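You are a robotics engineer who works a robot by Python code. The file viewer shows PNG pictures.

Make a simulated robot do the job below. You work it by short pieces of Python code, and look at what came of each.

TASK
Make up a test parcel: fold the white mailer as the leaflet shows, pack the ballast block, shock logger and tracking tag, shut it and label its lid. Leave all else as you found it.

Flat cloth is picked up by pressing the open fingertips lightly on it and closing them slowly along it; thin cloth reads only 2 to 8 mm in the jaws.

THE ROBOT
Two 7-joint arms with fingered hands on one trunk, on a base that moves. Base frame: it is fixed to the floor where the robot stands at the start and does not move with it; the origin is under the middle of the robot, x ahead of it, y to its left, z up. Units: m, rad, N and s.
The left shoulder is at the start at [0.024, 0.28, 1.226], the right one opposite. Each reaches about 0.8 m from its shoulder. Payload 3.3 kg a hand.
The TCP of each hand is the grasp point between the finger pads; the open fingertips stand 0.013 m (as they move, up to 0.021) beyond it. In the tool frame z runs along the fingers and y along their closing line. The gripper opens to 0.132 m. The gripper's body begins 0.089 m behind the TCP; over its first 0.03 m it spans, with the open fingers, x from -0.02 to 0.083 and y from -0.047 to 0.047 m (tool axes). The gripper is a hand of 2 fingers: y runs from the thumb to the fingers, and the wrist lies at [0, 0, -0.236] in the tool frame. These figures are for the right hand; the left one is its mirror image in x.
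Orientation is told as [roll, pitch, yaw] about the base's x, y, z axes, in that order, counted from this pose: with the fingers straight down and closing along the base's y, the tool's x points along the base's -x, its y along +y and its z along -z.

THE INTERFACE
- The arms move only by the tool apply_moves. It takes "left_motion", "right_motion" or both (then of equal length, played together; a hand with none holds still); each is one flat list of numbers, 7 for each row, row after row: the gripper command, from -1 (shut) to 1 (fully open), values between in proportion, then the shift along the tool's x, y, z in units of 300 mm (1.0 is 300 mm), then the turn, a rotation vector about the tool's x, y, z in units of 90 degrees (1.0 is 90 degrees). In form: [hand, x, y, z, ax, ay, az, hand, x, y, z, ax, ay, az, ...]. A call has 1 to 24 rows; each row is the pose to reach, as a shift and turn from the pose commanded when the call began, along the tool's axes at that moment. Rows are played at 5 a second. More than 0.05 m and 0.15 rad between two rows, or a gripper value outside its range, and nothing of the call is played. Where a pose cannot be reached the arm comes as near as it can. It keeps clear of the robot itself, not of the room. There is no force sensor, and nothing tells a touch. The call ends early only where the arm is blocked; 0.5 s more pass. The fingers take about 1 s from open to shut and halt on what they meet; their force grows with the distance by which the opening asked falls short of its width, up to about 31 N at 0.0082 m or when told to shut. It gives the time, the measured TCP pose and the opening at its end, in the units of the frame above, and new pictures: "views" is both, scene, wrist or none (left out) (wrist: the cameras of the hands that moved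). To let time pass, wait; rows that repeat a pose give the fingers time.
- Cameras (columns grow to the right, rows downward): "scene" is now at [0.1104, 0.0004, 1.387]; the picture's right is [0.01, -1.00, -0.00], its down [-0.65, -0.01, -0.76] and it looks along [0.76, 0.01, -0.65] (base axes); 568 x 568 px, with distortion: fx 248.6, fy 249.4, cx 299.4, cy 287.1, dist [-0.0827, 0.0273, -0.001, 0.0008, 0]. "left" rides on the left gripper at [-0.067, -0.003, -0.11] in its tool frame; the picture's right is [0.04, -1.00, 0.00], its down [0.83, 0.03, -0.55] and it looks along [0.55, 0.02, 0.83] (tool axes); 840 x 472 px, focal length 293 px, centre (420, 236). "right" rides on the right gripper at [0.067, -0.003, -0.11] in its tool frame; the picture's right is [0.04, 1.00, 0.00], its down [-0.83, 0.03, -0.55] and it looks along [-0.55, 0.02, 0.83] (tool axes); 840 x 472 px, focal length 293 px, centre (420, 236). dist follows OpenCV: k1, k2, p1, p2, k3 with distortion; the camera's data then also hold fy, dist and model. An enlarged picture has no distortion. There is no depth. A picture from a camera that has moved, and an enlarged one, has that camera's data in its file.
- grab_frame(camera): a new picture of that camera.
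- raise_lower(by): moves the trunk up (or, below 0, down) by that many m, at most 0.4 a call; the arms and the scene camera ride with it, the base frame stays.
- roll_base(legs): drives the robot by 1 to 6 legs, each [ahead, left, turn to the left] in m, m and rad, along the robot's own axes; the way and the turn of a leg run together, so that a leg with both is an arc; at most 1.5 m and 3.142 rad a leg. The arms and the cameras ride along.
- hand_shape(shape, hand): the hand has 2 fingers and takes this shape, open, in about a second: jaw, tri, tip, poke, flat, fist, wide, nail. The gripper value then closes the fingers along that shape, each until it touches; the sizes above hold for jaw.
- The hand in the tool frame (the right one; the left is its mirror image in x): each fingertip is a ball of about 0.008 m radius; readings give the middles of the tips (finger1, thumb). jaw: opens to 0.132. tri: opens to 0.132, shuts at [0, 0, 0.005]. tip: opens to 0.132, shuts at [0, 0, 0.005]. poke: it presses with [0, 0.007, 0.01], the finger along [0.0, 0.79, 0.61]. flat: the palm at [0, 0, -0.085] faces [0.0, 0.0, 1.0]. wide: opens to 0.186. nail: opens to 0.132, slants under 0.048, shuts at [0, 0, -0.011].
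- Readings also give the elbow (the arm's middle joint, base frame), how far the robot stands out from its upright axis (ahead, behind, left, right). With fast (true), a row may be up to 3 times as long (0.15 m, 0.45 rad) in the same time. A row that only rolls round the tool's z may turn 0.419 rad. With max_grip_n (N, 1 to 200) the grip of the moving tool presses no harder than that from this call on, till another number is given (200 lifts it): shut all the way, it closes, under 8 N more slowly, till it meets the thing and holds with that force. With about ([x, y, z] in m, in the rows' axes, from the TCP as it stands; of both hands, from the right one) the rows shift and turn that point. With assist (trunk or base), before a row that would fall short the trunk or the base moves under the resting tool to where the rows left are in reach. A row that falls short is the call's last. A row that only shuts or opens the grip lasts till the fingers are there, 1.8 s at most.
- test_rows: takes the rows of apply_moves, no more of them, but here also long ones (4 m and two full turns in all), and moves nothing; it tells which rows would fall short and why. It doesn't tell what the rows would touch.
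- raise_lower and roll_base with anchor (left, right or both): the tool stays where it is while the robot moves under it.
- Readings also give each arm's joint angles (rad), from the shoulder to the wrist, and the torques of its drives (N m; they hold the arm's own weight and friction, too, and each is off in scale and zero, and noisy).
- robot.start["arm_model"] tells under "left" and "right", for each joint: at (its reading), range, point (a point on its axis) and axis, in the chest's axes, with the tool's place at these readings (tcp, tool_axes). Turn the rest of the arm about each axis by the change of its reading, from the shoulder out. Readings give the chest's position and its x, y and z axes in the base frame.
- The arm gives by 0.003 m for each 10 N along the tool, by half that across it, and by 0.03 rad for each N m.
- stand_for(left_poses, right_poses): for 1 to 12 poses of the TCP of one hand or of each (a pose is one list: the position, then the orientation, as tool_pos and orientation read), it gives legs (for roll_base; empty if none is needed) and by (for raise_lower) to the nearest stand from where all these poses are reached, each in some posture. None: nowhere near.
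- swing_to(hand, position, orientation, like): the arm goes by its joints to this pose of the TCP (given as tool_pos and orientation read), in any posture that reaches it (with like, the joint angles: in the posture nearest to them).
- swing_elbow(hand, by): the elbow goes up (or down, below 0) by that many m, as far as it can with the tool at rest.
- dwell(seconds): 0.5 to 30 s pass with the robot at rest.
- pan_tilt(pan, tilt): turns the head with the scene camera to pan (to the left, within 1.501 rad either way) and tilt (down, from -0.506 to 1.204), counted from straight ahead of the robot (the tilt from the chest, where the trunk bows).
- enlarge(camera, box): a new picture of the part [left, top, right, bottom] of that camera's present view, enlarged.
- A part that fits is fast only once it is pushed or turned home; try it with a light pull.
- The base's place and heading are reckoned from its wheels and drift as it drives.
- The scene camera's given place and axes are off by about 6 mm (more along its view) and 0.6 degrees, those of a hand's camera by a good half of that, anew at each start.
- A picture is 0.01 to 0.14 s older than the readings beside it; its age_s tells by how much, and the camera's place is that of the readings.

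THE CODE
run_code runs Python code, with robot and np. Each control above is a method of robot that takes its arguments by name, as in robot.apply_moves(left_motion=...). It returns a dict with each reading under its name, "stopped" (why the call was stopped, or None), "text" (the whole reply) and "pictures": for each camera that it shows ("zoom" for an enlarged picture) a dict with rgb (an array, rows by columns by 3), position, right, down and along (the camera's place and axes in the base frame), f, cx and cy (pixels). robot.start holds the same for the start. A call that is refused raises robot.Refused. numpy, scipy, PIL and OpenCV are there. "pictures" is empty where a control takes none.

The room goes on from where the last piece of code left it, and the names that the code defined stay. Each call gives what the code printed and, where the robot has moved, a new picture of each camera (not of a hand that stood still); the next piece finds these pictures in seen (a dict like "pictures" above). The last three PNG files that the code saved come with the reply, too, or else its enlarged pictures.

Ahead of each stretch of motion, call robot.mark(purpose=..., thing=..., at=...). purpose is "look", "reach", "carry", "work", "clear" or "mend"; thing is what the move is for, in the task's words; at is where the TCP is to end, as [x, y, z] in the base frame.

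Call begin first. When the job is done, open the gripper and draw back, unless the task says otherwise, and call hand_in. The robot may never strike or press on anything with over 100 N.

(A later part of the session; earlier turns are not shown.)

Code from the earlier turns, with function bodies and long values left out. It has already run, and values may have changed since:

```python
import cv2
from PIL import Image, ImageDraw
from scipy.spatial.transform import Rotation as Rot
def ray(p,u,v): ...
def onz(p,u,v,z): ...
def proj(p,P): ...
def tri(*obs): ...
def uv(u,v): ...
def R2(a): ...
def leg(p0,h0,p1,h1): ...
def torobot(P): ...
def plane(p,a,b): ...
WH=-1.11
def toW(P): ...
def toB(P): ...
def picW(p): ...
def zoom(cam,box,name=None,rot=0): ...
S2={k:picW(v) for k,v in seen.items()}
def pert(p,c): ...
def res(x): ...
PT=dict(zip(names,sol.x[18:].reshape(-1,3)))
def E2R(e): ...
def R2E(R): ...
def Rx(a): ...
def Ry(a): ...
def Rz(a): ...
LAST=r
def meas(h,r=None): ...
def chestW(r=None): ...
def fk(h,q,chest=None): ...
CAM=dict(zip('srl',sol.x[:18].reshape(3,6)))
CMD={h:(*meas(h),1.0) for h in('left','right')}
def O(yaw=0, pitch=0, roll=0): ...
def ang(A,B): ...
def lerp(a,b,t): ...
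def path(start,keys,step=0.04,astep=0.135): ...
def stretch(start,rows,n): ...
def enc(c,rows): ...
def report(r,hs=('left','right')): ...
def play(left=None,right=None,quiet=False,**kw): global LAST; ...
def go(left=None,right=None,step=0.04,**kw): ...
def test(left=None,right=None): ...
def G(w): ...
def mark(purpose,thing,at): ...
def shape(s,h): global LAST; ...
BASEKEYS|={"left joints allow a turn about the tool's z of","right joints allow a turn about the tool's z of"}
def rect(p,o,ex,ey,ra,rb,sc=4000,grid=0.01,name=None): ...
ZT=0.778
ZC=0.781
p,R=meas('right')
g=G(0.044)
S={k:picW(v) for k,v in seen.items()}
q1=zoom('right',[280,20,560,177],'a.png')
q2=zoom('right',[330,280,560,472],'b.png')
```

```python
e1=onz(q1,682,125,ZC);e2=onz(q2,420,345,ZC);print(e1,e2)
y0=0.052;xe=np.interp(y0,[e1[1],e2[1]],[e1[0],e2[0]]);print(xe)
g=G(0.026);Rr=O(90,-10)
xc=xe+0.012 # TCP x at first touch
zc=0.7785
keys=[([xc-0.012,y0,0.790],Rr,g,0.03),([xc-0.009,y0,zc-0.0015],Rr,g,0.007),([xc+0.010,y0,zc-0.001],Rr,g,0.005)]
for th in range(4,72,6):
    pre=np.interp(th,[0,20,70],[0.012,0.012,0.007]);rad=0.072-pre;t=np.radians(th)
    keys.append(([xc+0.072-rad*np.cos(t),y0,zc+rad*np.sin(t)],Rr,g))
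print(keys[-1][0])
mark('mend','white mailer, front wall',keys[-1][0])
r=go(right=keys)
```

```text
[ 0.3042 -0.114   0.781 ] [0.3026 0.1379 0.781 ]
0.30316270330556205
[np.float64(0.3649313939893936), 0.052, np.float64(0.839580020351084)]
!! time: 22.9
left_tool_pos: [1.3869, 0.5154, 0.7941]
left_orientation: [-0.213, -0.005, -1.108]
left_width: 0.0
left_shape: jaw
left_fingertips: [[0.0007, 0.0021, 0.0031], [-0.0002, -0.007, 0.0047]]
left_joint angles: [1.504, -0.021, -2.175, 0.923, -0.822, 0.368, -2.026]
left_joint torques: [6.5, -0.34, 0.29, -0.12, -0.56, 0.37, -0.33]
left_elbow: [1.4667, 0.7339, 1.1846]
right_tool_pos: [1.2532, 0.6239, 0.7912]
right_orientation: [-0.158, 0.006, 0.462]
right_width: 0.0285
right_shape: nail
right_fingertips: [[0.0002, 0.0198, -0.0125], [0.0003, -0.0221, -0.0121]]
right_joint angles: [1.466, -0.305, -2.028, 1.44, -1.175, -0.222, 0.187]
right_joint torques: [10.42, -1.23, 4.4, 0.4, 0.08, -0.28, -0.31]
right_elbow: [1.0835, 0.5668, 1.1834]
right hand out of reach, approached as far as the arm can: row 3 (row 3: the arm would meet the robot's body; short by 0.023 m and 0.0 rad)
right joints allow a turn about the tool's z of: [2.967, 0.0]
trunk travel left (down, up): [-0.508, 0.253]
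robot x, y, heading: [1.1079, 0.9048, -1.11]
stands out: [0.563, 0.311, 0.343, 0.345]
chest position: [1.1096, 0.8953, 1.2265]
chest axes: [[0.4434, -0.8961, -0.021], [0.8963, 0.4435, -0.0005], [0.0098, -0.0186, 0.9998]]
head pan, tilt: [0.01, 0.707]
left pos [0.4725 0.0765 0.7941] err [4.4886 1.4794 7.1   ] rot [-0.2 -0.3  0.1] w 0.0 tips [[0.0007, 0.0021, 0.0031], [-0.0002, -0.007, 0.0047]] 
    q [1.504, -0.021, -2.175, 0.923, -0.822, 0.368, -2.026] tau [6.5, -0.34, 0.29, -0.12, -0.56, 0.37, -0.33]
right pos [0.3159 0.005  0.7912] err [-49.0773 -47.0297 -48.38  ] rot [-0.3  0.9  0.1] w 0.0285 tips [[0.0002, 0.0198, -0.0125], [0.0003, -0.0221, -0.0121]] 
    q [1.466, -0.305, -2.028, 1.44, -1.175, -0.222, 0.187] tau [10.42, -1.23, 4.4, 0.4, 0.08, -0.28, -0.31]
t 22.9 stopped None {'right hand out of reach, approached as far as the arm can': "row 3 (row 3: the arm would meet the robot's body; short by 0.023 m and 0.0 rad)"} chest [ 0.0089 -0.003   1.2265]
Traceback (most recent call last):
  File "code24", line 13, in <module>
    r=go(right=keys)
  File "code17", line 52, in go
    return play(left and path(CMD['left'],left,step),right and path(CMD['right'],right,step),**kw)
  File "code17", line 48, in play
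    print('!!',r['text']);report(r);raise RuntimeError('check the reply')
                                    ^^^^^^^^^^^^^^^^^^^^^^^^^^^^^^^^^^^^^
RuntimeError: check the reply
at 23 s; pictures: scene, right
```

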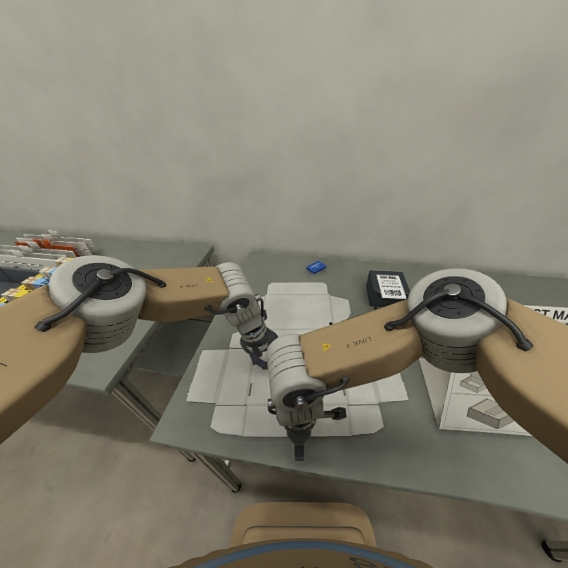

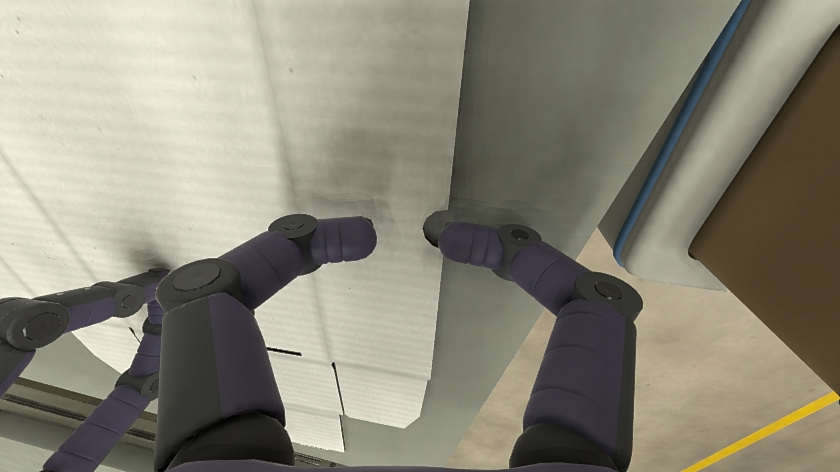

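```python
p,R=meas('right');CMD['right']=(p+np.array([0.001,0.001,0]),O(90,-10),G(0.026))
for y in(0.052,0.035,-0.01,-0.02):
    print('y',y);test(right=[([0.303,y,0.778],Rr,g),([0.365,y,0.84],Rr,g)])
```

```text
y 0.052
right hand would fall short: row 1, 2 (row 1: the arm would meet the robot's body; short by 0.05 m and 0.0 rad; no clear posture reaches the last pose from here; it does with the base 0.071 m ahead and 0.071 to the left; it does with the tool turned by [0.244, -0.087, 0.035] rad about the base axes; with assist the robot looks for a place from which the rows are in reach)
right fingertips at the last pose, as now bent (base frame): [[1.306, 0.62, 0.849], [1.324, 0.583, 0.855]]
y 0.035
right hand would fall short: row 1, 2 (row 1: the arm would meet the robot's body; short by 0.035 m and 0.0 rad; the last pose is in reach with the trunk moved by -0.3 m; with assist the robot looks for a place from which the rows are in reach)
right fingertips at the last pose, as now bent (base frame): [[1.29, 0.612, 0.849], [1.309, 0.575, 0.855]]
y -0.01
every row is in reach
right fingertips at the last pose, as now bent (base frame): [[1.25, 0.592, 0.849], [1.269, 0.555, 0.855]]
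y -0.02
every row is in reach
right fingertips at the last pose, as now bent (base frame): [[1.241, 0.588, 0.849], [1.26, 0.551, 0.855]]
at 23 s; pictures: scene
```

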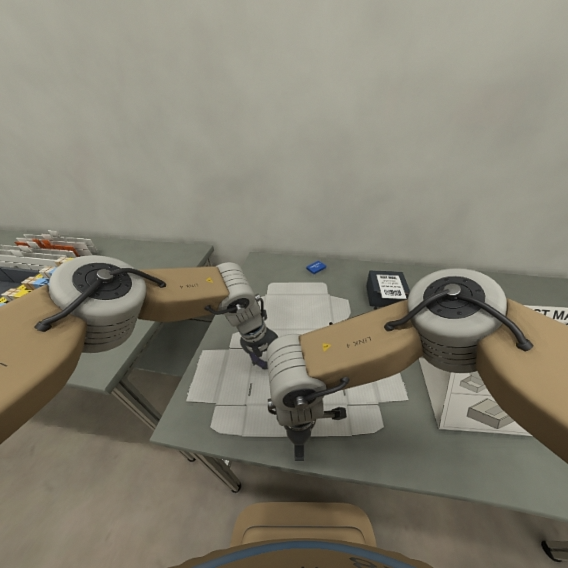

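```python
y0=-0.014;xe=np.interp(y0,[e1[1],e2[1]],[e1[0],e2[0]]);xc=xe+0.012
Rl=O(0,0,-16)
lk=[([0.470,0.068,0.803],Rl,-1),([0.470,0.022,0.803],Rl,-1),([0.470,0.012,0.7855],Rl,-1,0.012)]
rk=[([xc-0.012,y0,0.790],Rr,g,0.02),([xc-0.009,y0,zc-0.0015],Rr,g,0.007)]
keys=[([xc+0.010,y0,zc-0.001],Rr,g,0.005)]
for th in range(4,72,6):
    pre=np.interp(th,[0,20,70],[0.012,0.012,0.007]);rad=0.072-pre;t=np.radians(th)
    keys.append(([xc+0.072-rad*np.cos(t),y0,zc+rad*np.sin(t)],Rr,g))
def ok(left=None,right=None):
    t=test(left,right);return 'every row is in reach' in t['text']
if ok(lk,rk+keys):
    mark('mend','white mailer, front wall',keys[-1][0])
    r=go(lk,rk)
    print(onz(zoom('right',[380,150,560,251],'a.png'),420,236,ZC))
```

```text
every row is in reach
left fingertips at the last pose, as now bent (base frame): [[1.33, 0.49, 0.783], [1.321, 0.486, 0.784]]
right fingertips at the last pose, as now bent (base frame): [[1.247, 0.59, 0.848], [1.265, 0.553, 0.855]]
left pos [0.4726 0.0128 0.7927] err [2.5808 0.7962 7.2   ] rot [0.  0.1 0.2] w 0.0 tips [[0.0, 0.0017, 0.0027], [-0.0002, -0.007, 0.0047]] 
    q [1.442, -0.194, -2.201, 0.688, -0.784, 0.478, -2.007] tau [6.1, -3.14, 1.35, -1.41, 1.35, -0.32, -0.36]
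right pos [ 0.3042 -0.0148  0.7795] err [-2.3312 -0.8298  2.5   ] rot [-0.3  0.9  0.2] w 0.0272 tips [[0.0001, 0.0203, -0.0113], [0.0, -0.0213, -0.0109]] 
    q [1.438, -0.248, -2.051, 1.531, -1.162, -0.284, 0.216] tau [9.8, -1.18, 3.82, -0.22, 0.13, -0.25, -0.36]
t 24.2 stopped None {} chest [ 0.0047 -0.0022  1.2274]
[ 0.2845 -0.031   0.781 ]
at 24 s; pictures: scene, right, left, a.png
```

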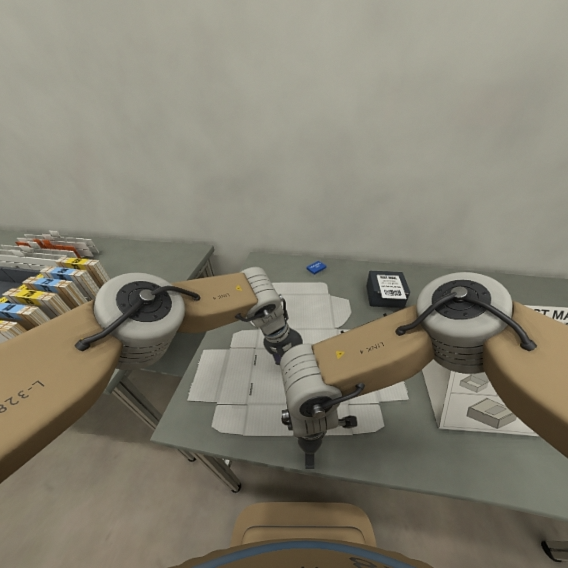

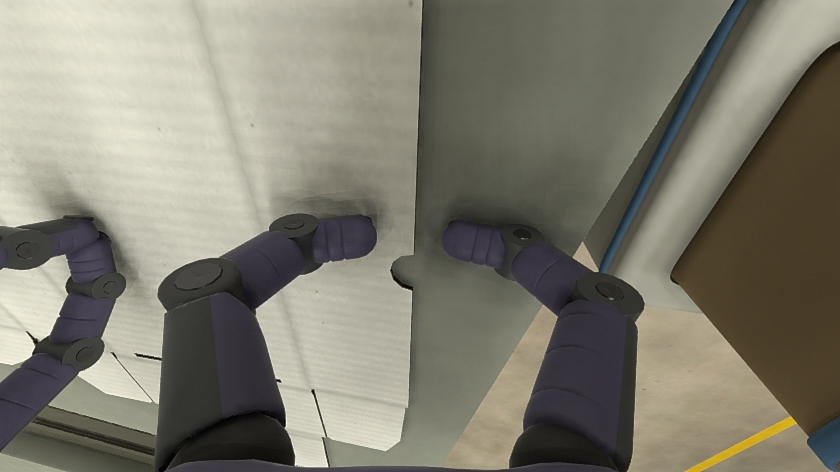

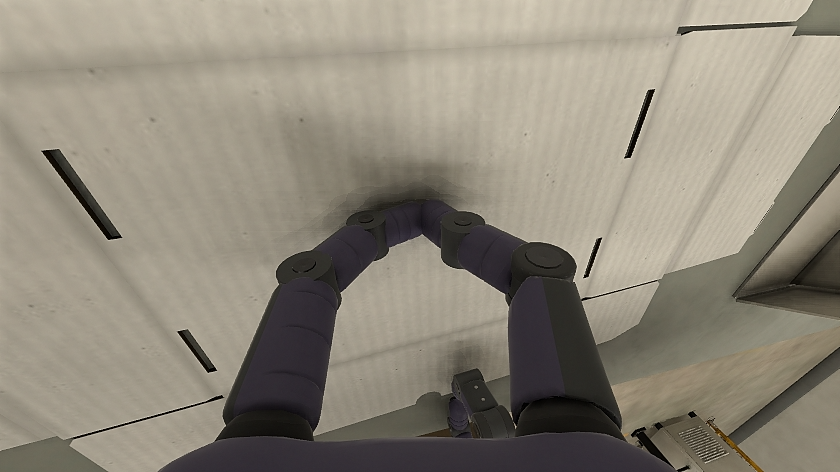

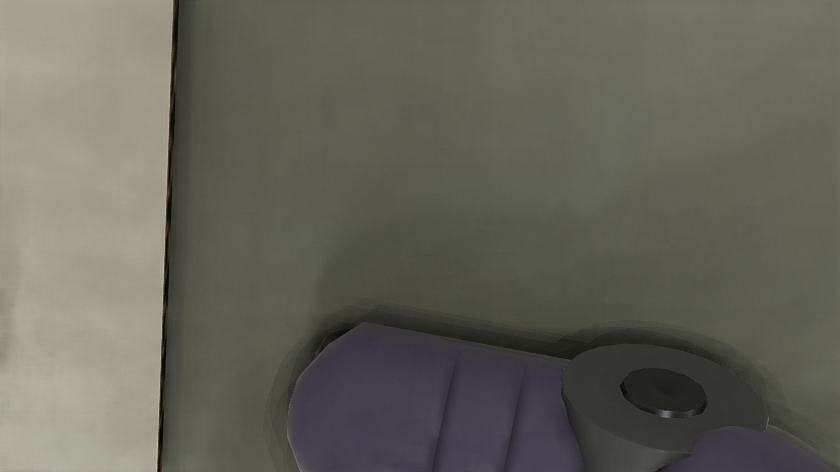

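```python
xc=0.3205
keys=[([xc+0.008,y0,zc-0.001],Rr,g,0.006)]
for th in [2,5,9,14,20,26,33,40,47,54,60,66]:
    pre=np.interp(th,[0,20,70],[0.010,0.011,0.007]);rad=0.072-pre;t=np.radians(th)
    keys.append(([xc+0.072-rad*np.cos(t),y0,zc+rad*np.sin(t)],Rr,g))
if ok(None,keys):
    mark('work','white mailer, front wall',keys[-1][0])
    r=go(right=keys)
    zoom('left',[250,280,590,472],'a.png')
```

```text
every row is in reach
right fingertips at the last pose, as now bent (base frame): [[1.247, 0.589, 0.845], [1.266, 0.552, 0.852]]
left pos [0.4735 0.0119 0.7936] err [ 3.4777 -0.0957  8.1   ] rot [-0.1 -0.3  0.2] w 0.0 tips [[0.0, 0.0017, 0.0027], [-0.0002, -0.007, 0.0047]] 
    q [1.443, -0.192, -2.196, 0.695, -0.78, 0.469, -2.005] tau [5.48, -1.45, 0.58, -0.51, -0.02, -0.15, -0.33]
right pos [ 0.3642 -0.0152  0.8379] err [-1.9813 -1.2402  0.3119] rot [-0.3  0.9  0.1] w 0.0247 tips [[0.0001, 0.0209, -0.0115], [0.0, -0.0213, -0.0109]] 
    q [1.588, -0.204, -1.955, 1.431, -1.204, -0.11, 0.072] tau [11.26, -0.33, 4.52, -0.39, 0.1, -0.17, -0.35]
t 27.7 stopped None {} chest [ 0.0075 -0.0031  1.2267]
at 28 s; pictures: scene, right, a.png
```

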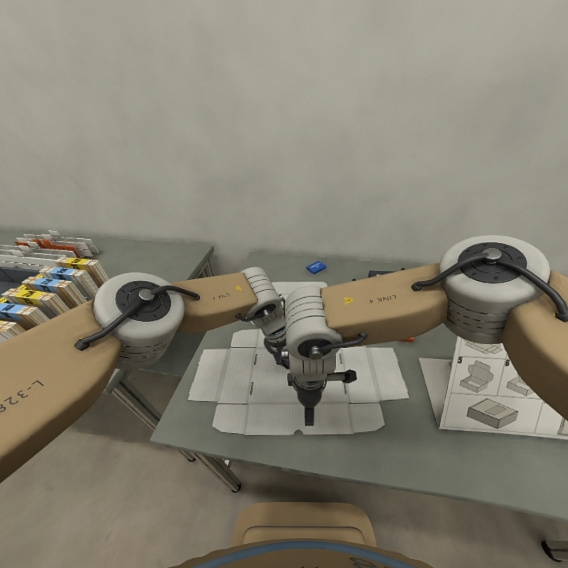

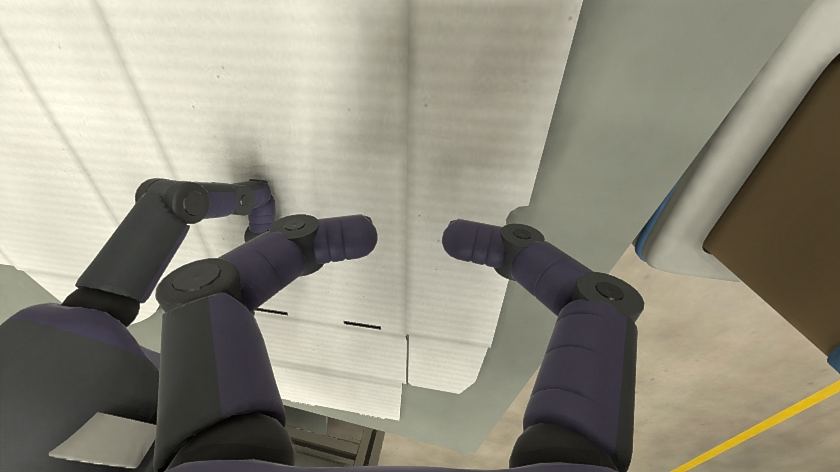

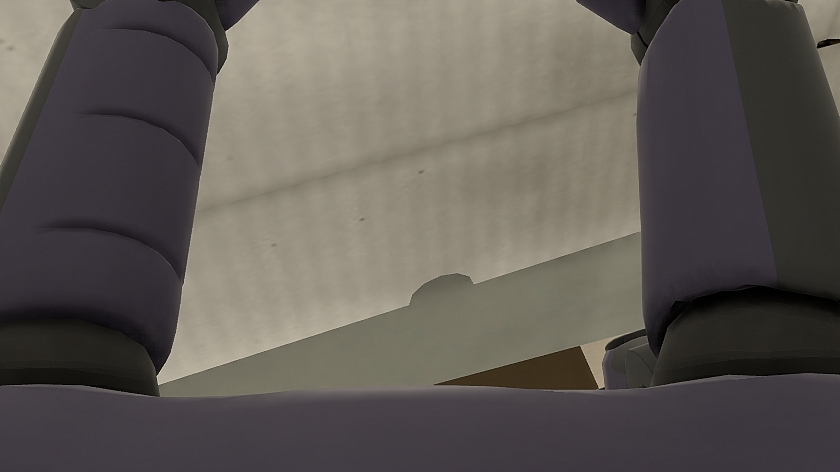

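```python
S={k:picW(v) for k,v in seen.items()}
sc=S['scene']
zq=zoom('scene',[0,230,250,480],'a.png')
print('own corner',onz(sc,150,440,ZT),'far',onz(sc,243,252,ZT),'mid',onz(sc,195,349,ZT))
print('next table',onz(sc,105,392,ZT),onz(sc,213,245,ZT),onz(sc,0,372,ZT))
print('rack',onz(sc,28,364,ZT),onz(sc,114,285,ZT))
for n,(u,v) in dict(slotFL=(252,389),fwL=(243,436),fwR=(354,433),sideLF=(188,400),sideLB=(203,349),sideRF=(409,397)).items(): print(n,onz(sc,u,v,ZC))
ll=picW(robot.grab_frame(camera='left')['pictures']['left']);Image.fromarray(ll['rgb']).save('b.png')
```

```text
own corner [0.2846 0.3375 0.778 ] far [1.0579 0.2616 0.778 ] mid [0.5337 0.3109 0.778 ]
next table [0.3918 0.5094 0.778 ] [1.119  0.4172 0.778 ] [0.4418 0.8447 0.778 ]
rack [0.4669 0.7892 0.778 ] [0.8221 0.7384 0.778 ]
slotFL [0.4127 0.122  0.781 ]
fwL [0.2998 0.1264 0.781 ]
fwR [ 0.3088 -0.1244  0.781 ]
sideLF [0.3786 0.2791 0.781 ]
sideLB [0.5323 0.2853 0.781 ]
sideRF [ 0.3921 -0.2764  0.781 ]
at 28 s; pictures: a.png, b.png
```

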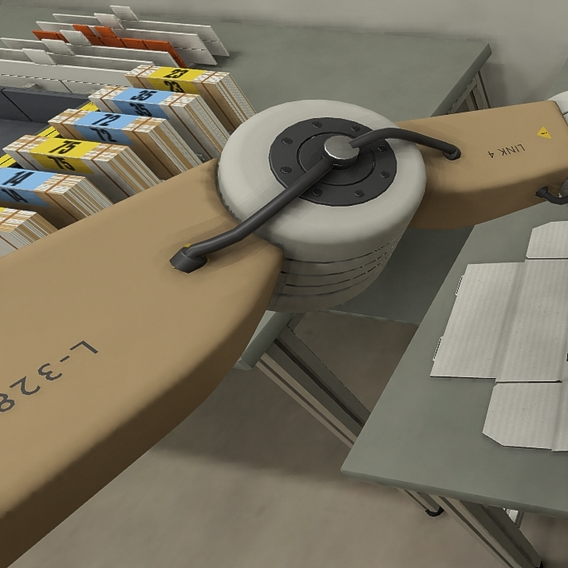

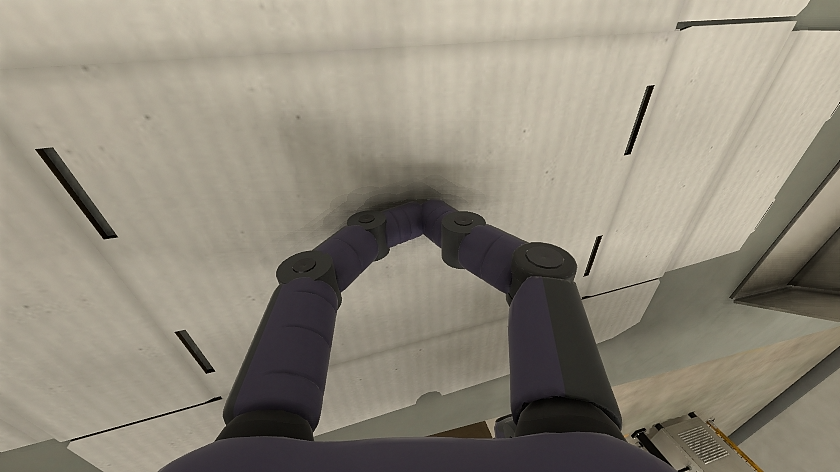

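```python
sc2=pert(S2['scene'],CAM['s']);lc2=pert(S2['left'],CAM['l'])
Image.fromarray(S2['left']['rgb'][60:200,0:120]).resize((720,840),Image.BICUBIC).save('a.png')
Image.fromarray(S2['scene']['rgb'][350:450,80:180]).resize((800,800),Image.BICUBIC).save('b.png')
print(tri((sc2,105,391),(lc2,27,141)))
print(tri((sc2,107,395),(lc2,56,136)))
```

```text
(array([0.39  , 0.5065, 0.7937]), [0.0022, 0.0022])
(array([0.3888, 0.5122, 0.7676]), [0.0015, 0.0015])
at 28 s; pictures: a.png, b.png
```

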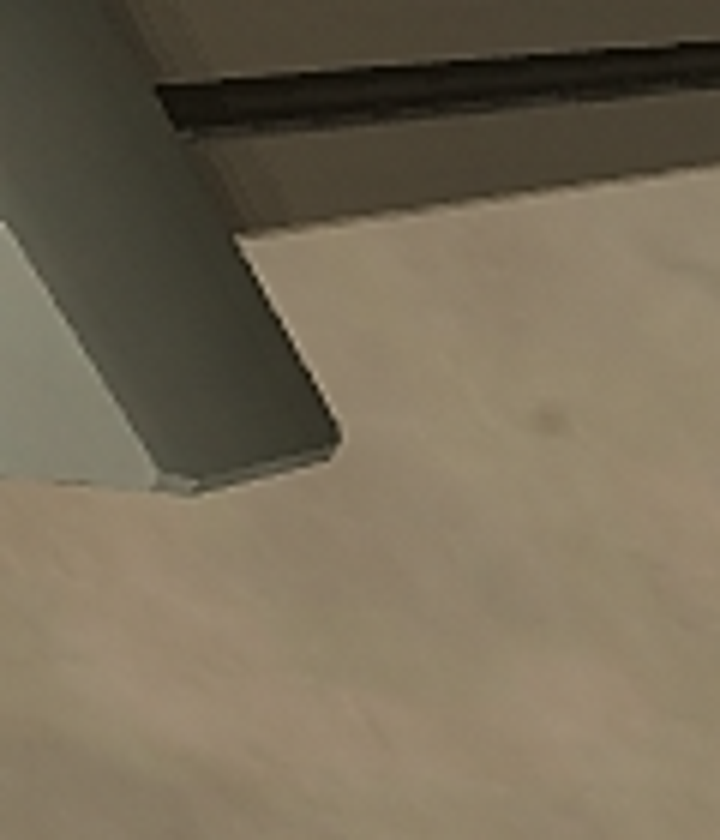

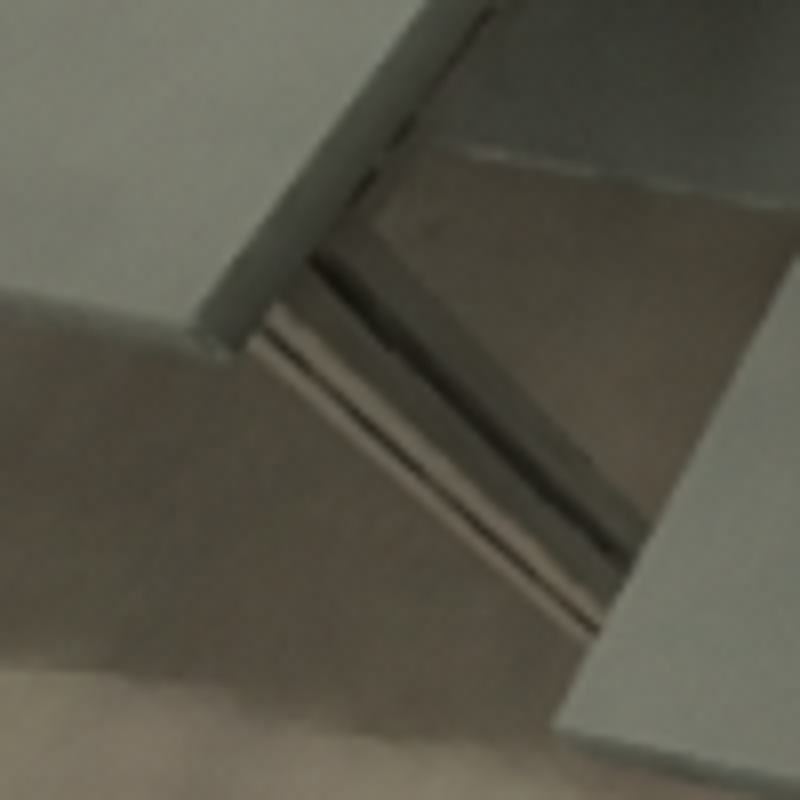

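```python
c0=np.mean([PT[n][:2] for n in PT if n.startswith('slot')],0)
dX=np.mean([PT['slotBL_f']-PT['slotFL_n'],PT['slotBR_f']-PT['slotFR_n']],0)
dY=np.mean([PT['slotFL_n']-PT['slotFR_n'],PT['slotBL_f']-PT['slotBR_f']],0)
psi0=-np.arctan2(dY[0],dY[1])
BP={n:R2(-psi0)@(PT[n][:2]-c0) for n in PT}
for n in BP: print(n,BP[n])
def fitbox(items,z=None):
    # items: (picture,u,v,box point (X,Y[,Z above the card's top]))
    A=np.array([b[:2] for *_,b in items]);B=np.array([onz(p,u,v,(z or ZC)+(b[2] if len(b)>2 else 0))[:2] for p,u,v,b in items])
    a=A-A.mean(0);b=B-B.mean(0);psi=np.arctan2((a[:,0]*b[:,1]-a[:,1]*b[:,0]).sum(),(a*b).sum())
    c=B.mean(0)-R2(psi)@A.mean(0);print('centre',c,'yaw',np.degrees(psi).round(2),'res mm',(np.linalg.norm(A@R2(psi).T+c-B,axis=1)*1000).round(1))
    return c,np.degrees(psi)
BC,BPSI=fitbox([(ll,45,148,BP['slotBL_f']),(ll,110,238,BP['slotBL_n']),(ll,181,331,BP['slotFL_f']),(ll,208,372,BP['slotFL_n']),(ll,653,86,BP['slotBR_f']),(ll,628,154,BP['slotBR_n']),(ll,600,236,BP['slotFR_f']),(ll,587,276,BP['slotFR_n'])])
def bx(X,Y,Z=0): return np.r_[BC+R2(np.radians(BPSI))@np.array([X,Y]),ZC+Z]
def OB(yaw=0,pitch=0,roll=0): return Rz(BPSI)@O(yaw,pitch,roll)
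Rh=OB(90,0,18)
test(right=[(bx(0,-0.02,0.04),Rh,G(0.07)),(bx(0,-0.02,0.005),Rh,G(0.07)),(bx(-0.025,0.003,0.005),Rh,G(0.07))],left=[([0.47,0.05,0.86],O(0,0,-16),-1),([0.33,0.14,0.90],O(-100,-20,-10),0)])
test(left=[([0.47,0.05,0.86],O(0,0,-16),-1),([0.33,0.14,0.90],O(-100,-20,-10),0),([0.29,0.12,0.78],O(-100,-30,-10),0)])
```

```text
slotFL_n [-0.0604  0.1202]
slotFL_f [-0.0266  0.1204]
slotBL_n [0.0265 0.1202]
slotBL_f [0.0604 0.1206]
slotFR_n [-0.0604 -0.1204]
slotFR_f [-0.0265 -0.1203]
slotBR_n [ 0.0266 -0.1204]
slotBR_f [ 0.0604 -0.1204]
fwL [-0.1558  0.1241]
fwR [-0.1557 -0.1247]
notchL [-0.1559  0.0108]
earFL1 [-0.1503  0.1764]
earFL2 [-0.1378  0.2017]
earFR1 [-0.1501 -0.1768]
earFR2 [-0.1379 -0.2018]
sideL_F [-0.0764  0.2792]
outL_F [-0.0835  0.2011]
sideR_F [-0.0764 -0.279 ]
outR_F [-0.0835 -0.2017]
sideR_B [ 0.0763 -0.2792]
outR_B [ 0.0839 -0.2015]
earBR1 [ 0.1492 -0.1765]
earBR2 [ 0.1385 -0.2016]
dustR1 [ 0.2285 -0.18  ]
dustR2 [ 0.2884 -0.1797]
lidR [ 0.3164 -0.1162]
bwR [ 0.1561 -0.1245]
cutFL [-0.0847  0.1242]
cutFR [-0.0844 -0.1243]
cutBR [ 0.0852 -0.1243]
cutBL [0.0847 0.1247]
centre [0.4582 0.0086] yaw 0.13 res mm [2.8 1.7 2.4 1.7 2.  2.6 1.9 1.1]
every row is in reach
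left fingertips at the last pose, as now bent (base frame): [[1.381, 0.669, 0.898], [1.378, 0.676, 0.894]]
right fingertips at the last pose, as now bent (base frame): [[1.297, 0.539, 0.796], [1.316, 0.501, 0.795]]
every row is in reach
left fingertips at the last pose, as now bent (base frame): [[1.346, 0.695, 0.779], [1.343, 0.702, 0.774]]
at 28 s; pictures: scene
```

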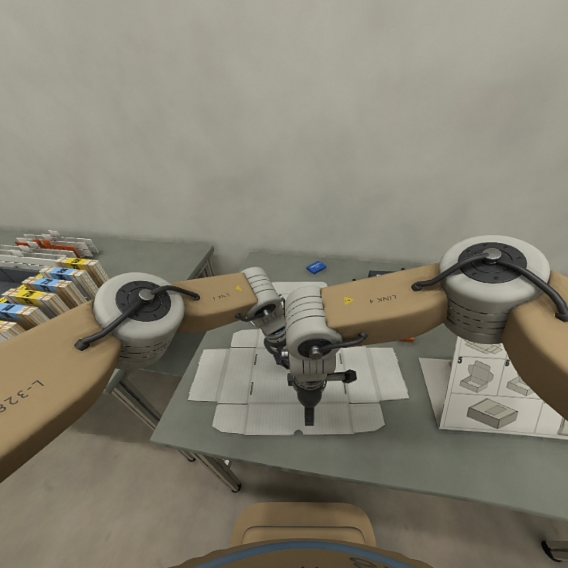

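```python
def T_h(p,ax,deg):
    R=Rot.from_rotvec(np.array(ax,float)*np.radians(deg)).as_matrix();T=np.eye(4);T[:3,:3]=R;T[:3,3]=np.array(p)-R@np.array(p);return T
HZ=-0.0015
def boxmodel(a):
    # a: dict of fold angles in degrees; gives {name:(T,polygon)} in the box frame (z=0: top of the flat card)
    g=lambda k:a.get(k,0);M={}
    M['base']=(np.eye(4),[(-.0845,-.1265),(-.0845,.1265),(.0845,.1265),(.0845,-.1265)])
    Tf=T_h((-.0845,0,HZ),(0,1,0),g('F'));M['F']=(Tf,[(-.0845,-.1245),(-.156,-.1245),(-.156,-.011),(-.146,0),(-.156,.011),(-.156,.1245),(-.0845,.1245)])
    Tb=T_h((.0845,0,HZ),(0,-1,0),g('B'));M['B']=(Tb,[(.0845,-.1245),(.156,-.1245),(.156,.1245),(.0845,.1245)])
    Tl=Tb@T_h((.156,0,HZ),(0,-1,0),g('L'));M['L']=(Tl,[(.156,-.116),(.3165,-.116),(.3165,.116),(.156,.116)])
    M['T']=(Tl@T_h((.3165,0,HZ),(0,-1,0),g('T')),[(.3165,-.111),(.36,-.111),(.375,-.104),(.381,-.09),(.381,.09),(.375,.104),(.36,.111),(.3165,.111)])
    for s,n in((1,'l'),(-1,'r')):
        ear=[(.086,.1245),(.086,.198),(.09,.2017),(.138,.2017),(.150,.1765),(.153,.1245)]
        M['eF'+n]=(Tf@T_h((0,s*.1245,HZ),(s,0,0),g('eF'+n)),[(-x,s*y) for x,y in ear])
        M['eB'+n]=(Tb@T_h((0,s*.1245,HZ),(s,0,0),g('eB'+n)),[(x,s*y) for x,y in ear])
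        To=T_h((0,s*.1275,HZ),(s,0,0),g('O'+n));M['O'+n]=(To,[(-.0837,s*.1275),(-.0837,s*.2015),(.0837,s*.2015),(.0837,s*.1275)])
        Tr=To@T_h((0,s*.2015,HZ),(s,0,0),g('R'+n));M['R'+n]=(Tr,[(-.0764,s*.2015),(-.0764,s*.2095),(.0764,s*.2095),(.0764,s*.2015)])
        M['I'+n]=(Tr@T_h((0,s*.2095,HZ),(s,0,0),g('I'+n)),[(-.0764,s*.2095),(-.0764,s*.279),(.0764,s*.279),(.0764,s*.2095)])
        M['D'+n]=(Tl@T_h((0,s*.116,HZ),(s,0,0),g('D'+n)),[(.158,s*.116),(.166,s*.14),(.19,s*.163),(.2285,s*.18),(.2884,s*.18),(.312,s*.116)])
        for k,x in(('a',-.0435),('b',.0435)): M['s'+k+n]=(np.eye(4),[(x-.017,s*.1185),(x-.017,s*.1222),(x+.017,s*.1222),(x+.017,s*.1185)])
    return M
def boxT():
    T=np.eye(4);T[:3,:3]=Rz(BPSI);T[:3,3]=bx(0,0,0);return T
def panel(a,name,X,Y,Z=0): return (boxT()@boxmodel(a)[name][0]@np.array([X,Y,Z,1]))[:3]
def overlay(p,a,name,only=None,scale=1):
    im=cv2.resize(p['rgb'],None,fx=scale,fy=scale,interpolation=cv2.INTER_CUBIC) if scale!=1 else p['rgb'].copy()
    for k,(T,poly) in boxmodel(a).items():
        if only and k not in only: continue
        P=np.array([(boxT()@T@np.array([x,y,0,1]))[:3] for x,y in poly+poly[:1]])
        for A,B in zip(P[:-1],P[1:]):
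            Q=np.linspace(A,B,12);Q=Q[(Q-p['position'])@p['along']>0.02]
            if len(Q)>1: cv2.polylines(im,[np.round(((proj(p,Q)+0.5)*scale-0.5)*8).astype(np.int32)],False,(255,0,0),1,cv2.LINE_AA,3)
    Image.fromarray(im).save(name)
def pics(): return {k:picW(v) for k,v in seen.items()}
def grab(c): return picW(robot.grab_frame(camera=c)['pictures'][c])
BPSI=0.6
mark('clear','white mailer',[0.36,0.17,0.89])
go(left=[([0.47,0.03,0.83],O(0,0,-16),-1),([0.44,0.13,0.88],O(-40,-10,-14),-0.7),([0.36,0.17,0.89],O(-100,-20,-10),-0.3)],quiet=True)
shape('jaw','right')
mark('reach','white mailer',bx(0,-0.02,0.006))
Rh=OB(90,0,18)
r=go(right=[(bx(-0.01,-0.02,0.035),Rh,G(0.07)),(bx(0,-0.02,0.020),Rh,G(0.07)),(bx(0,-0.02,0.008),Rh,G(0.07),0.006)])
overlay(zoom('scene',[170,260,430,470]),{},'a.png')
```

```text
!! time: 31.5
left_tool_pos: [1.4209, 0.6433, 0.8898]
left_orientation: [0.32, -0.164, -2.698]
left_width: 0.0434
left_shape: jaw
left_fingertips: [[-0.0001, 0.0302, 0.0048], [0.0005, -0.0301, 0.0044]]
left_joint angles: [2.101, 0.225, -2.546, 2.206, -0.501, -0.353, -3.005]
left_joint torques: [11.03, 1.27, 3.13, -2.13, 0.23, -0.12, -0.29]
left_elbow: [1.5274, 0.7933, 1.3449]
left hand out of reach, approached as far as the arm can: row 16 (row 16: joint 3, 7 at its end (1 is at the shoulder); short by 0.003 m and 0.035 rad)
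right_tool_pos: [1.2582, 0.5711, 0.8383]
right_orientation: [-0.158, 0.006, 0.462]
right_width: 0.0247
right_shape: nail
right_fingertips: [[0.0001, 0.0209, -0.0115], [0.0, -0.0213, -0.0109]]
right_joint angles: [1.593, -0.204, -1.95, 1.442, -1.211, -0.11, 0.079]
right_joint torques: [10.78, -1.11, 4.43, -0.21, 0.01, -0.27, -0.28]
right_elbow: [1.0641, 0.5426, 1.2149]
left joints allow a turn about the tool's z of: [0.0, -6.109]
trunk travel left (down, up): [-0.508, 0.253]
robot x, y, heading: [1.108, 0.9048, -1.11]
stands out: [0.43, 0.311, 0.398, 0.34]
chest position: [1.1104, 0.896, 1.2237]
chest axes: [[0.4434, -0.896, -0.0224], [0.8962, 0.4436, -0.0013], [0.0111, -0.0195, 0.9997]]
head pan, tilt: [0.01, 0.707]
left pos [0.373  0.1638 0.8898] err [13.0473 -6.1946 -0.2   ] rot [-2.7  3.3  8. ] w 0.0434 tips [[-0.0001, 0.0302, 0.0048], [0.0005, -0.0301, 0.0044]] 
    q [2.101, 0.225, -2.546, 2.206, -0.501, -0.353, -3.005] tau [11.03, 1.27, 3.13, -2.13, 0.23, -0.12, -0.29]
right pos [ 0.3654 -0.014   0.8383] err [-0.822  -0.0294  0.7119] rot [-0.3  0.9  0.1] w 0.0247 tips [[0.0001, 0.0209, -0.0115], [0.0, -0.0213, -0.0109]] 
    q [1.593, -0.204, -1.95, 1.442, -1.211, -0.11, 0.079] tau [10.78, -1.11, 4.43, -0.21, 0.01, -0.27, -0.28]
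t 31.5 stopped None {'left hand out of reach, approached as far as the arm can': 'row 16 (row 16: joint 3, 7 at its end (1 is at the shoulder); short by 0.003 m and 0.035 rad)'} chest [ 0.0086 -0.0019  1.2237]
Traceback (most recent call last):
  File "code31", line 39, in <module>
    go(left=[([0.47,0.03,0.83],O(0,0,-16),-1),([0.44,0.13,0.88],O(-40,-10,-14),-0.7),([0.36,0.17,0.89],O(-100,-20,-10),-0.3)],quiet=True)
    ~~^^^^^^^^^^^^^^^^^^^^^^^^^^^^^^^^^^^^^^^^^^^^^^^^^^^^^^^^^^^^^^^^^^^^^^^^^^^^^^^^^^^^^^^^^^^^^^^^^^^^^^^^^^^^^^^^^^^^^^^^^^^^^^^^^^^
  File "code17", line 52, in go
    return play(left and path(CMD['left'],left,step),right and path(CMD['right'],right,step),**kw)
  File "code17", line 48, in play
    print('!!',r['text']);report(r);raise RuntimeError('check the reply')
                                    ^^^^^^^^^^^^^^^^^^^^^^^^^^^^^^^^^^^^^
RuntimeError: check the reply
at 32 s; pictures: scene, left
```

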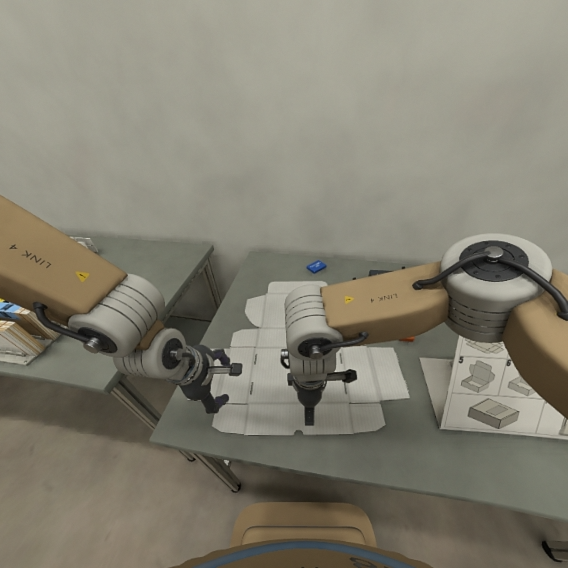

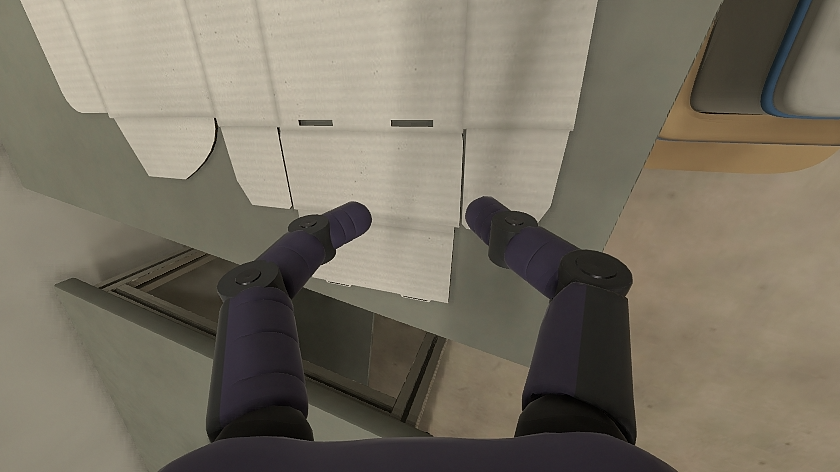

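```python
def resync(h,g=None):
    p,R=meas(h);CMD[h]=(p,R,CMD[h][2] if g is None else g)
resync('left',-0.3)
def check(M):
    n=len(next(iter(M.values())));idx=np.unique(np.round(np.linspace(0,n-1,min(n,24))).astype(int))
    t=robot.test_rows(**{h+'_motion':enc(CMD[h],[v[i] for i in idx]) for h,v in M.items()})
    good='every row is in reach' in t['text']
    if not good: print('TEST',n,'rows:',[l for l in t['text'].split('\n') if 'fingertips' not in l])
    return good
def rowsof(left=None,right=None,step=0.04):
    M={h:path(CMD[h],v,step) for h,v in(('left',left),('right',right)) if v}
    n=max(len(v) for v in M.values())
    return {h:stretch(CMD[h],v,n) for h,v in M.items()}
def ok(left=None,right=None,step=0.04): return check(rowsof(left,right,step))
def play(left=None,right=None,quiet=False,force=False,**kw):
    global LAST
    M={h:v for h,v in(('left',left),('right',right)) if v}
    n=max(len(v) for v in M.values())
    M={h:stretch(CMD[h],v,n) for h,v in M.items()}
    if not force and not check(M): raise RuntimeError('not in reach; nothing moved')
    nch=int(np.ceil(n/24));sz=int(np.ceil(n/nch))
    for i in range(0,n,sz):
        r=robot.apply_moves(**{h+'_motion':enc(CMD[h],v[i:i+sz]) for h,v in M.items()},**kw)
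        LAST=r
        for h,v in M.items(): CMD[h]=v[i:i+sz][-1]
        if r['stopped'] or any('reach' in k or 'block' in k or 'short' in k for k in r):
            report(r)
            for h in M: resync(h)
            raise RuntimeError('ended early')
    if not quiet: report(r)
    return r
def report(r,hs=('left','right')):
    for h in hs:
        p,R=meas(h,r);c=CMD[h]
        print(h,'pos',p,'err',((p-c[0])*1000).round(1),'rot',np.degrees(Rot.from_matrix(R@c[1].T).as_rotvec()).round(1),'w',r[h+'_width'],'q',np.round(r[h+'_joint angles'],2),'tau',np.round(r[h+'_joint torques'],1))
    extra={k:v for k,v in r.items() if k not in BASEKEYS}
    print('t',r['time'],r['stopped'] or '',extra or '')
# rows that only roll round the tool's z may be long; keep the tool's z fixed while it turns
zdir=CMD['left'][1]
def spin(R,deg): return R@Rz(deg)
Rh=OB(90,0,18)
lk=[([0.36,0.19,0.90],O(0,-15,-10),0.3),([0.34,0.17,0.89],O(90,-20,-10),1)]
rk=[(bx(-0.01,-0.02,0.035),Rh,G(0.07)),(bx(0,-0.02,0.020),Rh,G(0.07)),(bx(0,-0.02,0.008),Rh,G(0.07),0.006)]
print(ok(lk,rk),len(rowsof(lk,rk)['left']))
```

```text
TEST 24 rows: ['left hand would fall short: row 24 (row 24: joint 3, 7 at its end (1 is at the shoulder); short by 0.001 m and 3.019 rad; another posture of the arm reaches the last pose; with assist the robot looks for a place from which the rows are in reach)']
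False 24
at 32 s; pictures: scene
```

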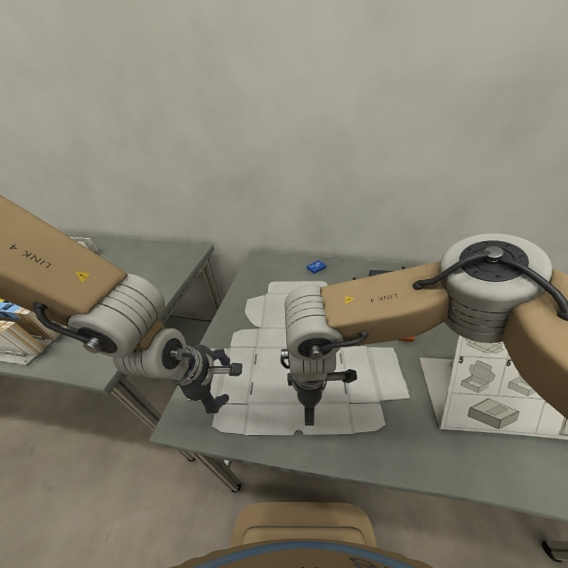

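```python
def enc(c,rows):
    o=[];prev=np.zeros(3)
    for p,R,g in rows:
        v=Rot.from_matrix(c[1].T@R).as_rotvec();a=np.linalg.norm(v)
        if a>1e-6:
            v2=v*(a-2*np.pi)/a
            if np.linalg.norm(v2-prev)<np.linalg.norm(v-prev): v=v2
        prev=v
        o+=[float(np.clip(g,-1,1)),*map(float,c[1].T@(p-c[0])/0.3),*map(float,v/(np.pi/2))]
    return o
assert ok(lk,rk)
mark('reach','white mailer',bx(0,-0.02,0.008))
shape('jaw','right')
r=go(lk,rk)
overlay(zoom('scene',[170,260,430,470]),{},'a.png')
```

```text
left pos [0.3385 0.1709 0.889 ] err [-1.5  0.9 -1. ] rot [ 0.2 -0.2 -0. ] w 0.1315 q [ 1.79  0.48 -2.09  2.35 -1.04 -0.54  0.21] tau [11.7  0.2  4.2 -1.1  0.2 -0.2 -0.4]
right pos [ 0.46   -0.0125  0.7972] err [ 1.6 -1.   8.2] rot [0.3 0.8 0.3] w 0.0696 q [ 1.43 -0.13 -2.05  0.78 -0.85  0.38 -0.51] tau [ 3.4 -0.4 -1.1  0.3 -0.9 -1.1 -0.3]
t 38.4
at 38 s; pictures: scene, right, left, a.png
```

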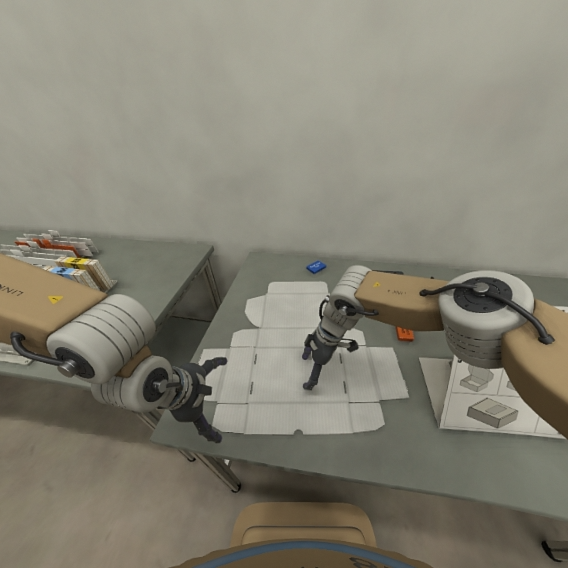

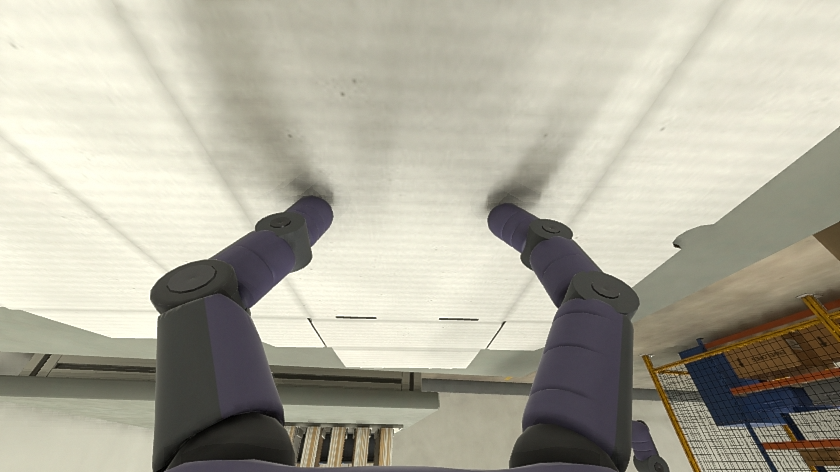

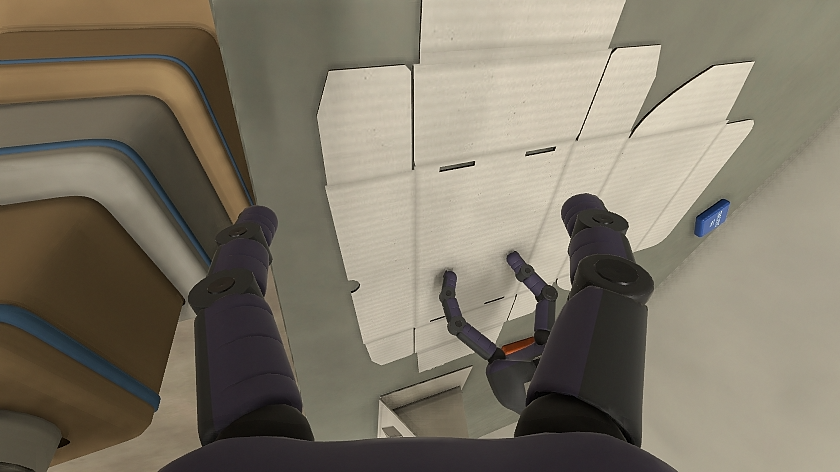

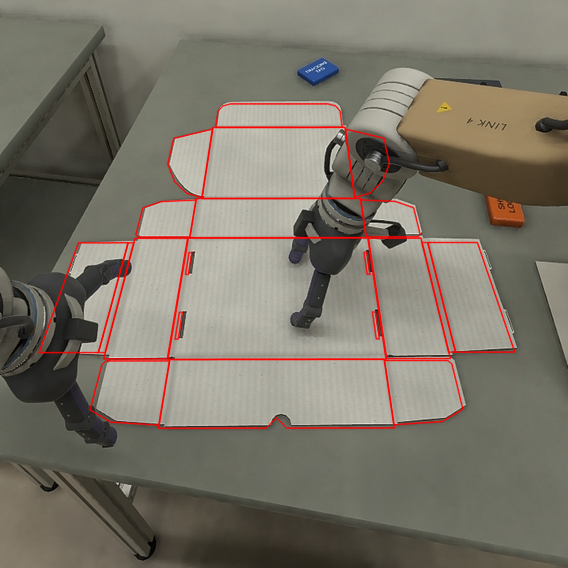

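```python
def basepose(r=None):
    x,y,h=(r or LAST)['robot x, y, heading'];return toW([x,y,0])[:2],h-WH
def roll(p1,h1,anchor=None):
    global LAST
    p0,h0=basepose();l=leg(p0,h0,p1,h1)
    LAST=robot.roll_base(legs=[l],**({'anchor':anchor} if anchor else {}))
    p2,h2=basepose();Rd=Rz(np.degrees(h2-h0))
    for h in('left','right'):
        if anchor in(h,'both'): continue
        p,R,g=CMD[h];CMD[h]=(Rd@(p-np.r_[p0,0])+np.r_[p2,0],Rd@R,g)
    print('base',p2,np.degrees(h2));report(LAST);return LAST
mark('carry','white mailer',[0.398,0.172,0.79])
p=CMD['right'][0]+np.array([-0.024,0.022,0.001])
r=go(right=[(p,Rh,G(0.07),0.012)])
BC=BC+np.array([-0.024,0.022])
overlay(zoom('scene',[170,260,430,470]),{},'a.png')
```

```text
left pos [0.3384 0.1696 0.8881] err [-1.6 -0.4 -1.9] rot [ 0.2 -0.2 -0. ] w 0.1315 q [ 1.79  0.49 -2.09  2.35 -1.04 -0.55  0.21] tau [11.2 -0.2  3.9 -0.9  0.2 -0.3 -0.3]
right pos [0.4381 0.009  0.7968] err [ 3.7 -1.5  6.8] rot [0.2 0.4 0.1] w 0.0692 q [ 1.43 -0.13 -2.    0.9  -0.87  0.27 -0.44] tau [ 1.6 -4.9  0.3  2.8 -0.9  1.1 -0.3]
t 39.5
at 40 s; pictures: scene, right, a.png
```

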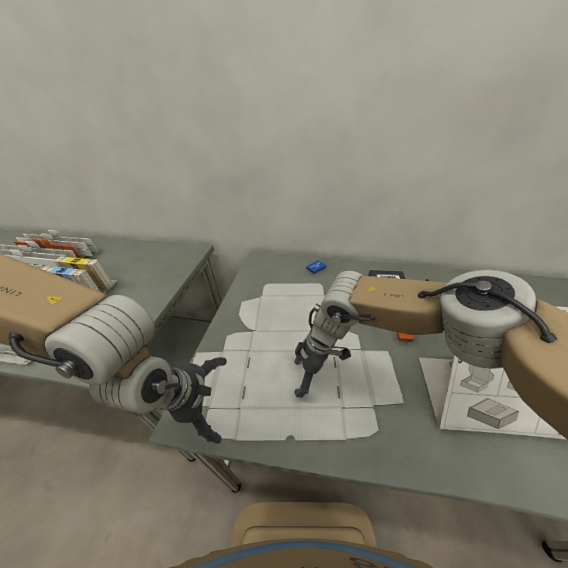

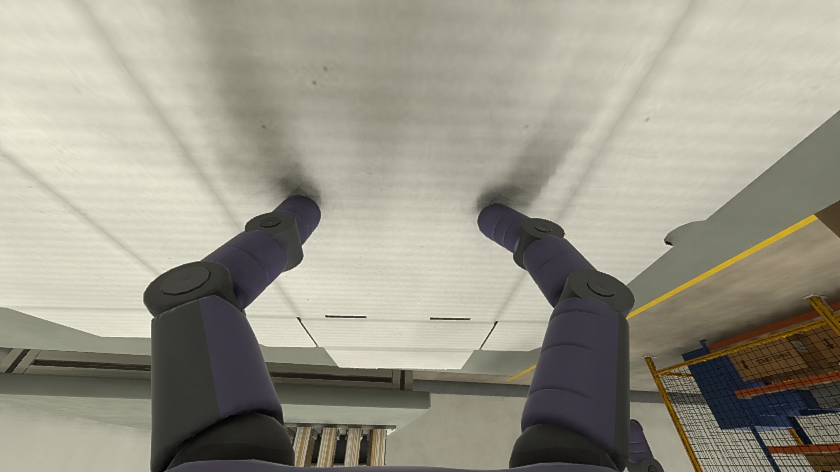

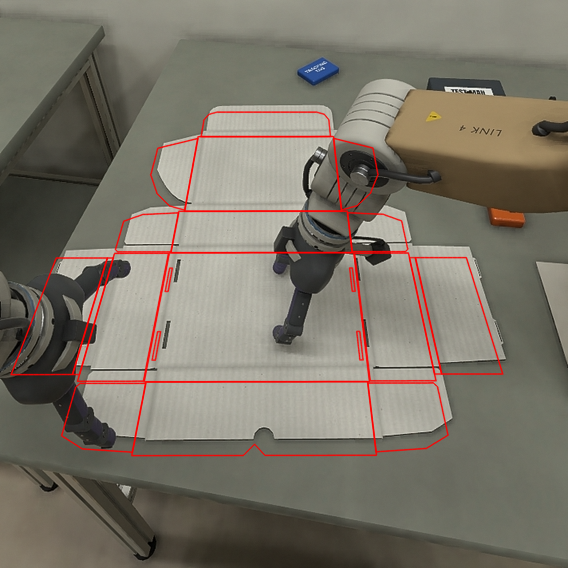

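```python
zq=zoom('scene',[170,260,430,470])
BC,BPSI=fitbox([(zq,164,348,BP['slotFL_n']),(zq,179,259,BP['slotBL_f']),(zq,367,346,BP['slotFR_n']),(zq,145,439,BP['fwL']),(zq,381,437,BP['fwR']),(zq,505,358,BP['sideR_F'])])
p0,h0=basepose();dh=4.9-BPSI
p1=np.array([0.3965,0.192])-R2(np.radians(dh))@(BC-p0)
print(p0,h0,p1,dh)
mark('carry','white mailer',[0.39,0.177,0.79])
r=roll(p1,h0+np.radians(dh))
BC=np.array([0.3965,0.192]);BPSI=4.9
zq=zoom('scene',[150,260,410,490]);overlay(zq,{},'a.png')
```

```text
centre [0.4491 0.022 ] yaw 0.97 res mm [1.  1.4 0.2 0.9 2.4 0.8]
[-0.0003 -0.0002] 0.0 [-0.0503  0.139 ] 3.9319843728586408
base [-0.0492  0.1338] 4.010704565915766
left pos [0.2771 0.3315 0.889 ] err [-1.3  4.1 -1. ] rot [ 0.1 -0.3  0. ] w 0.1315 q [ 1.79  0.49 -2.09  2.35 -1.04 -0.54  0.21] tau [10.9  0.2  4.1 -1.2  0.2 -0.2 -0.4]
right pos [0.3836 0.1789 0.7979] err [-0.1  3.9  7.9] rot [ 0.1  0.4 -0. ] w 0.0695 q [ 1.43 -0.13 -1.99  0.91 -0.87  0.26 -0.44] tau [ 5.6 -0.8  0.2 -0.6  0.2 -1.2 -0.4]
t 41.6
at 42 s; pictures: scene, right, left, a.png
```

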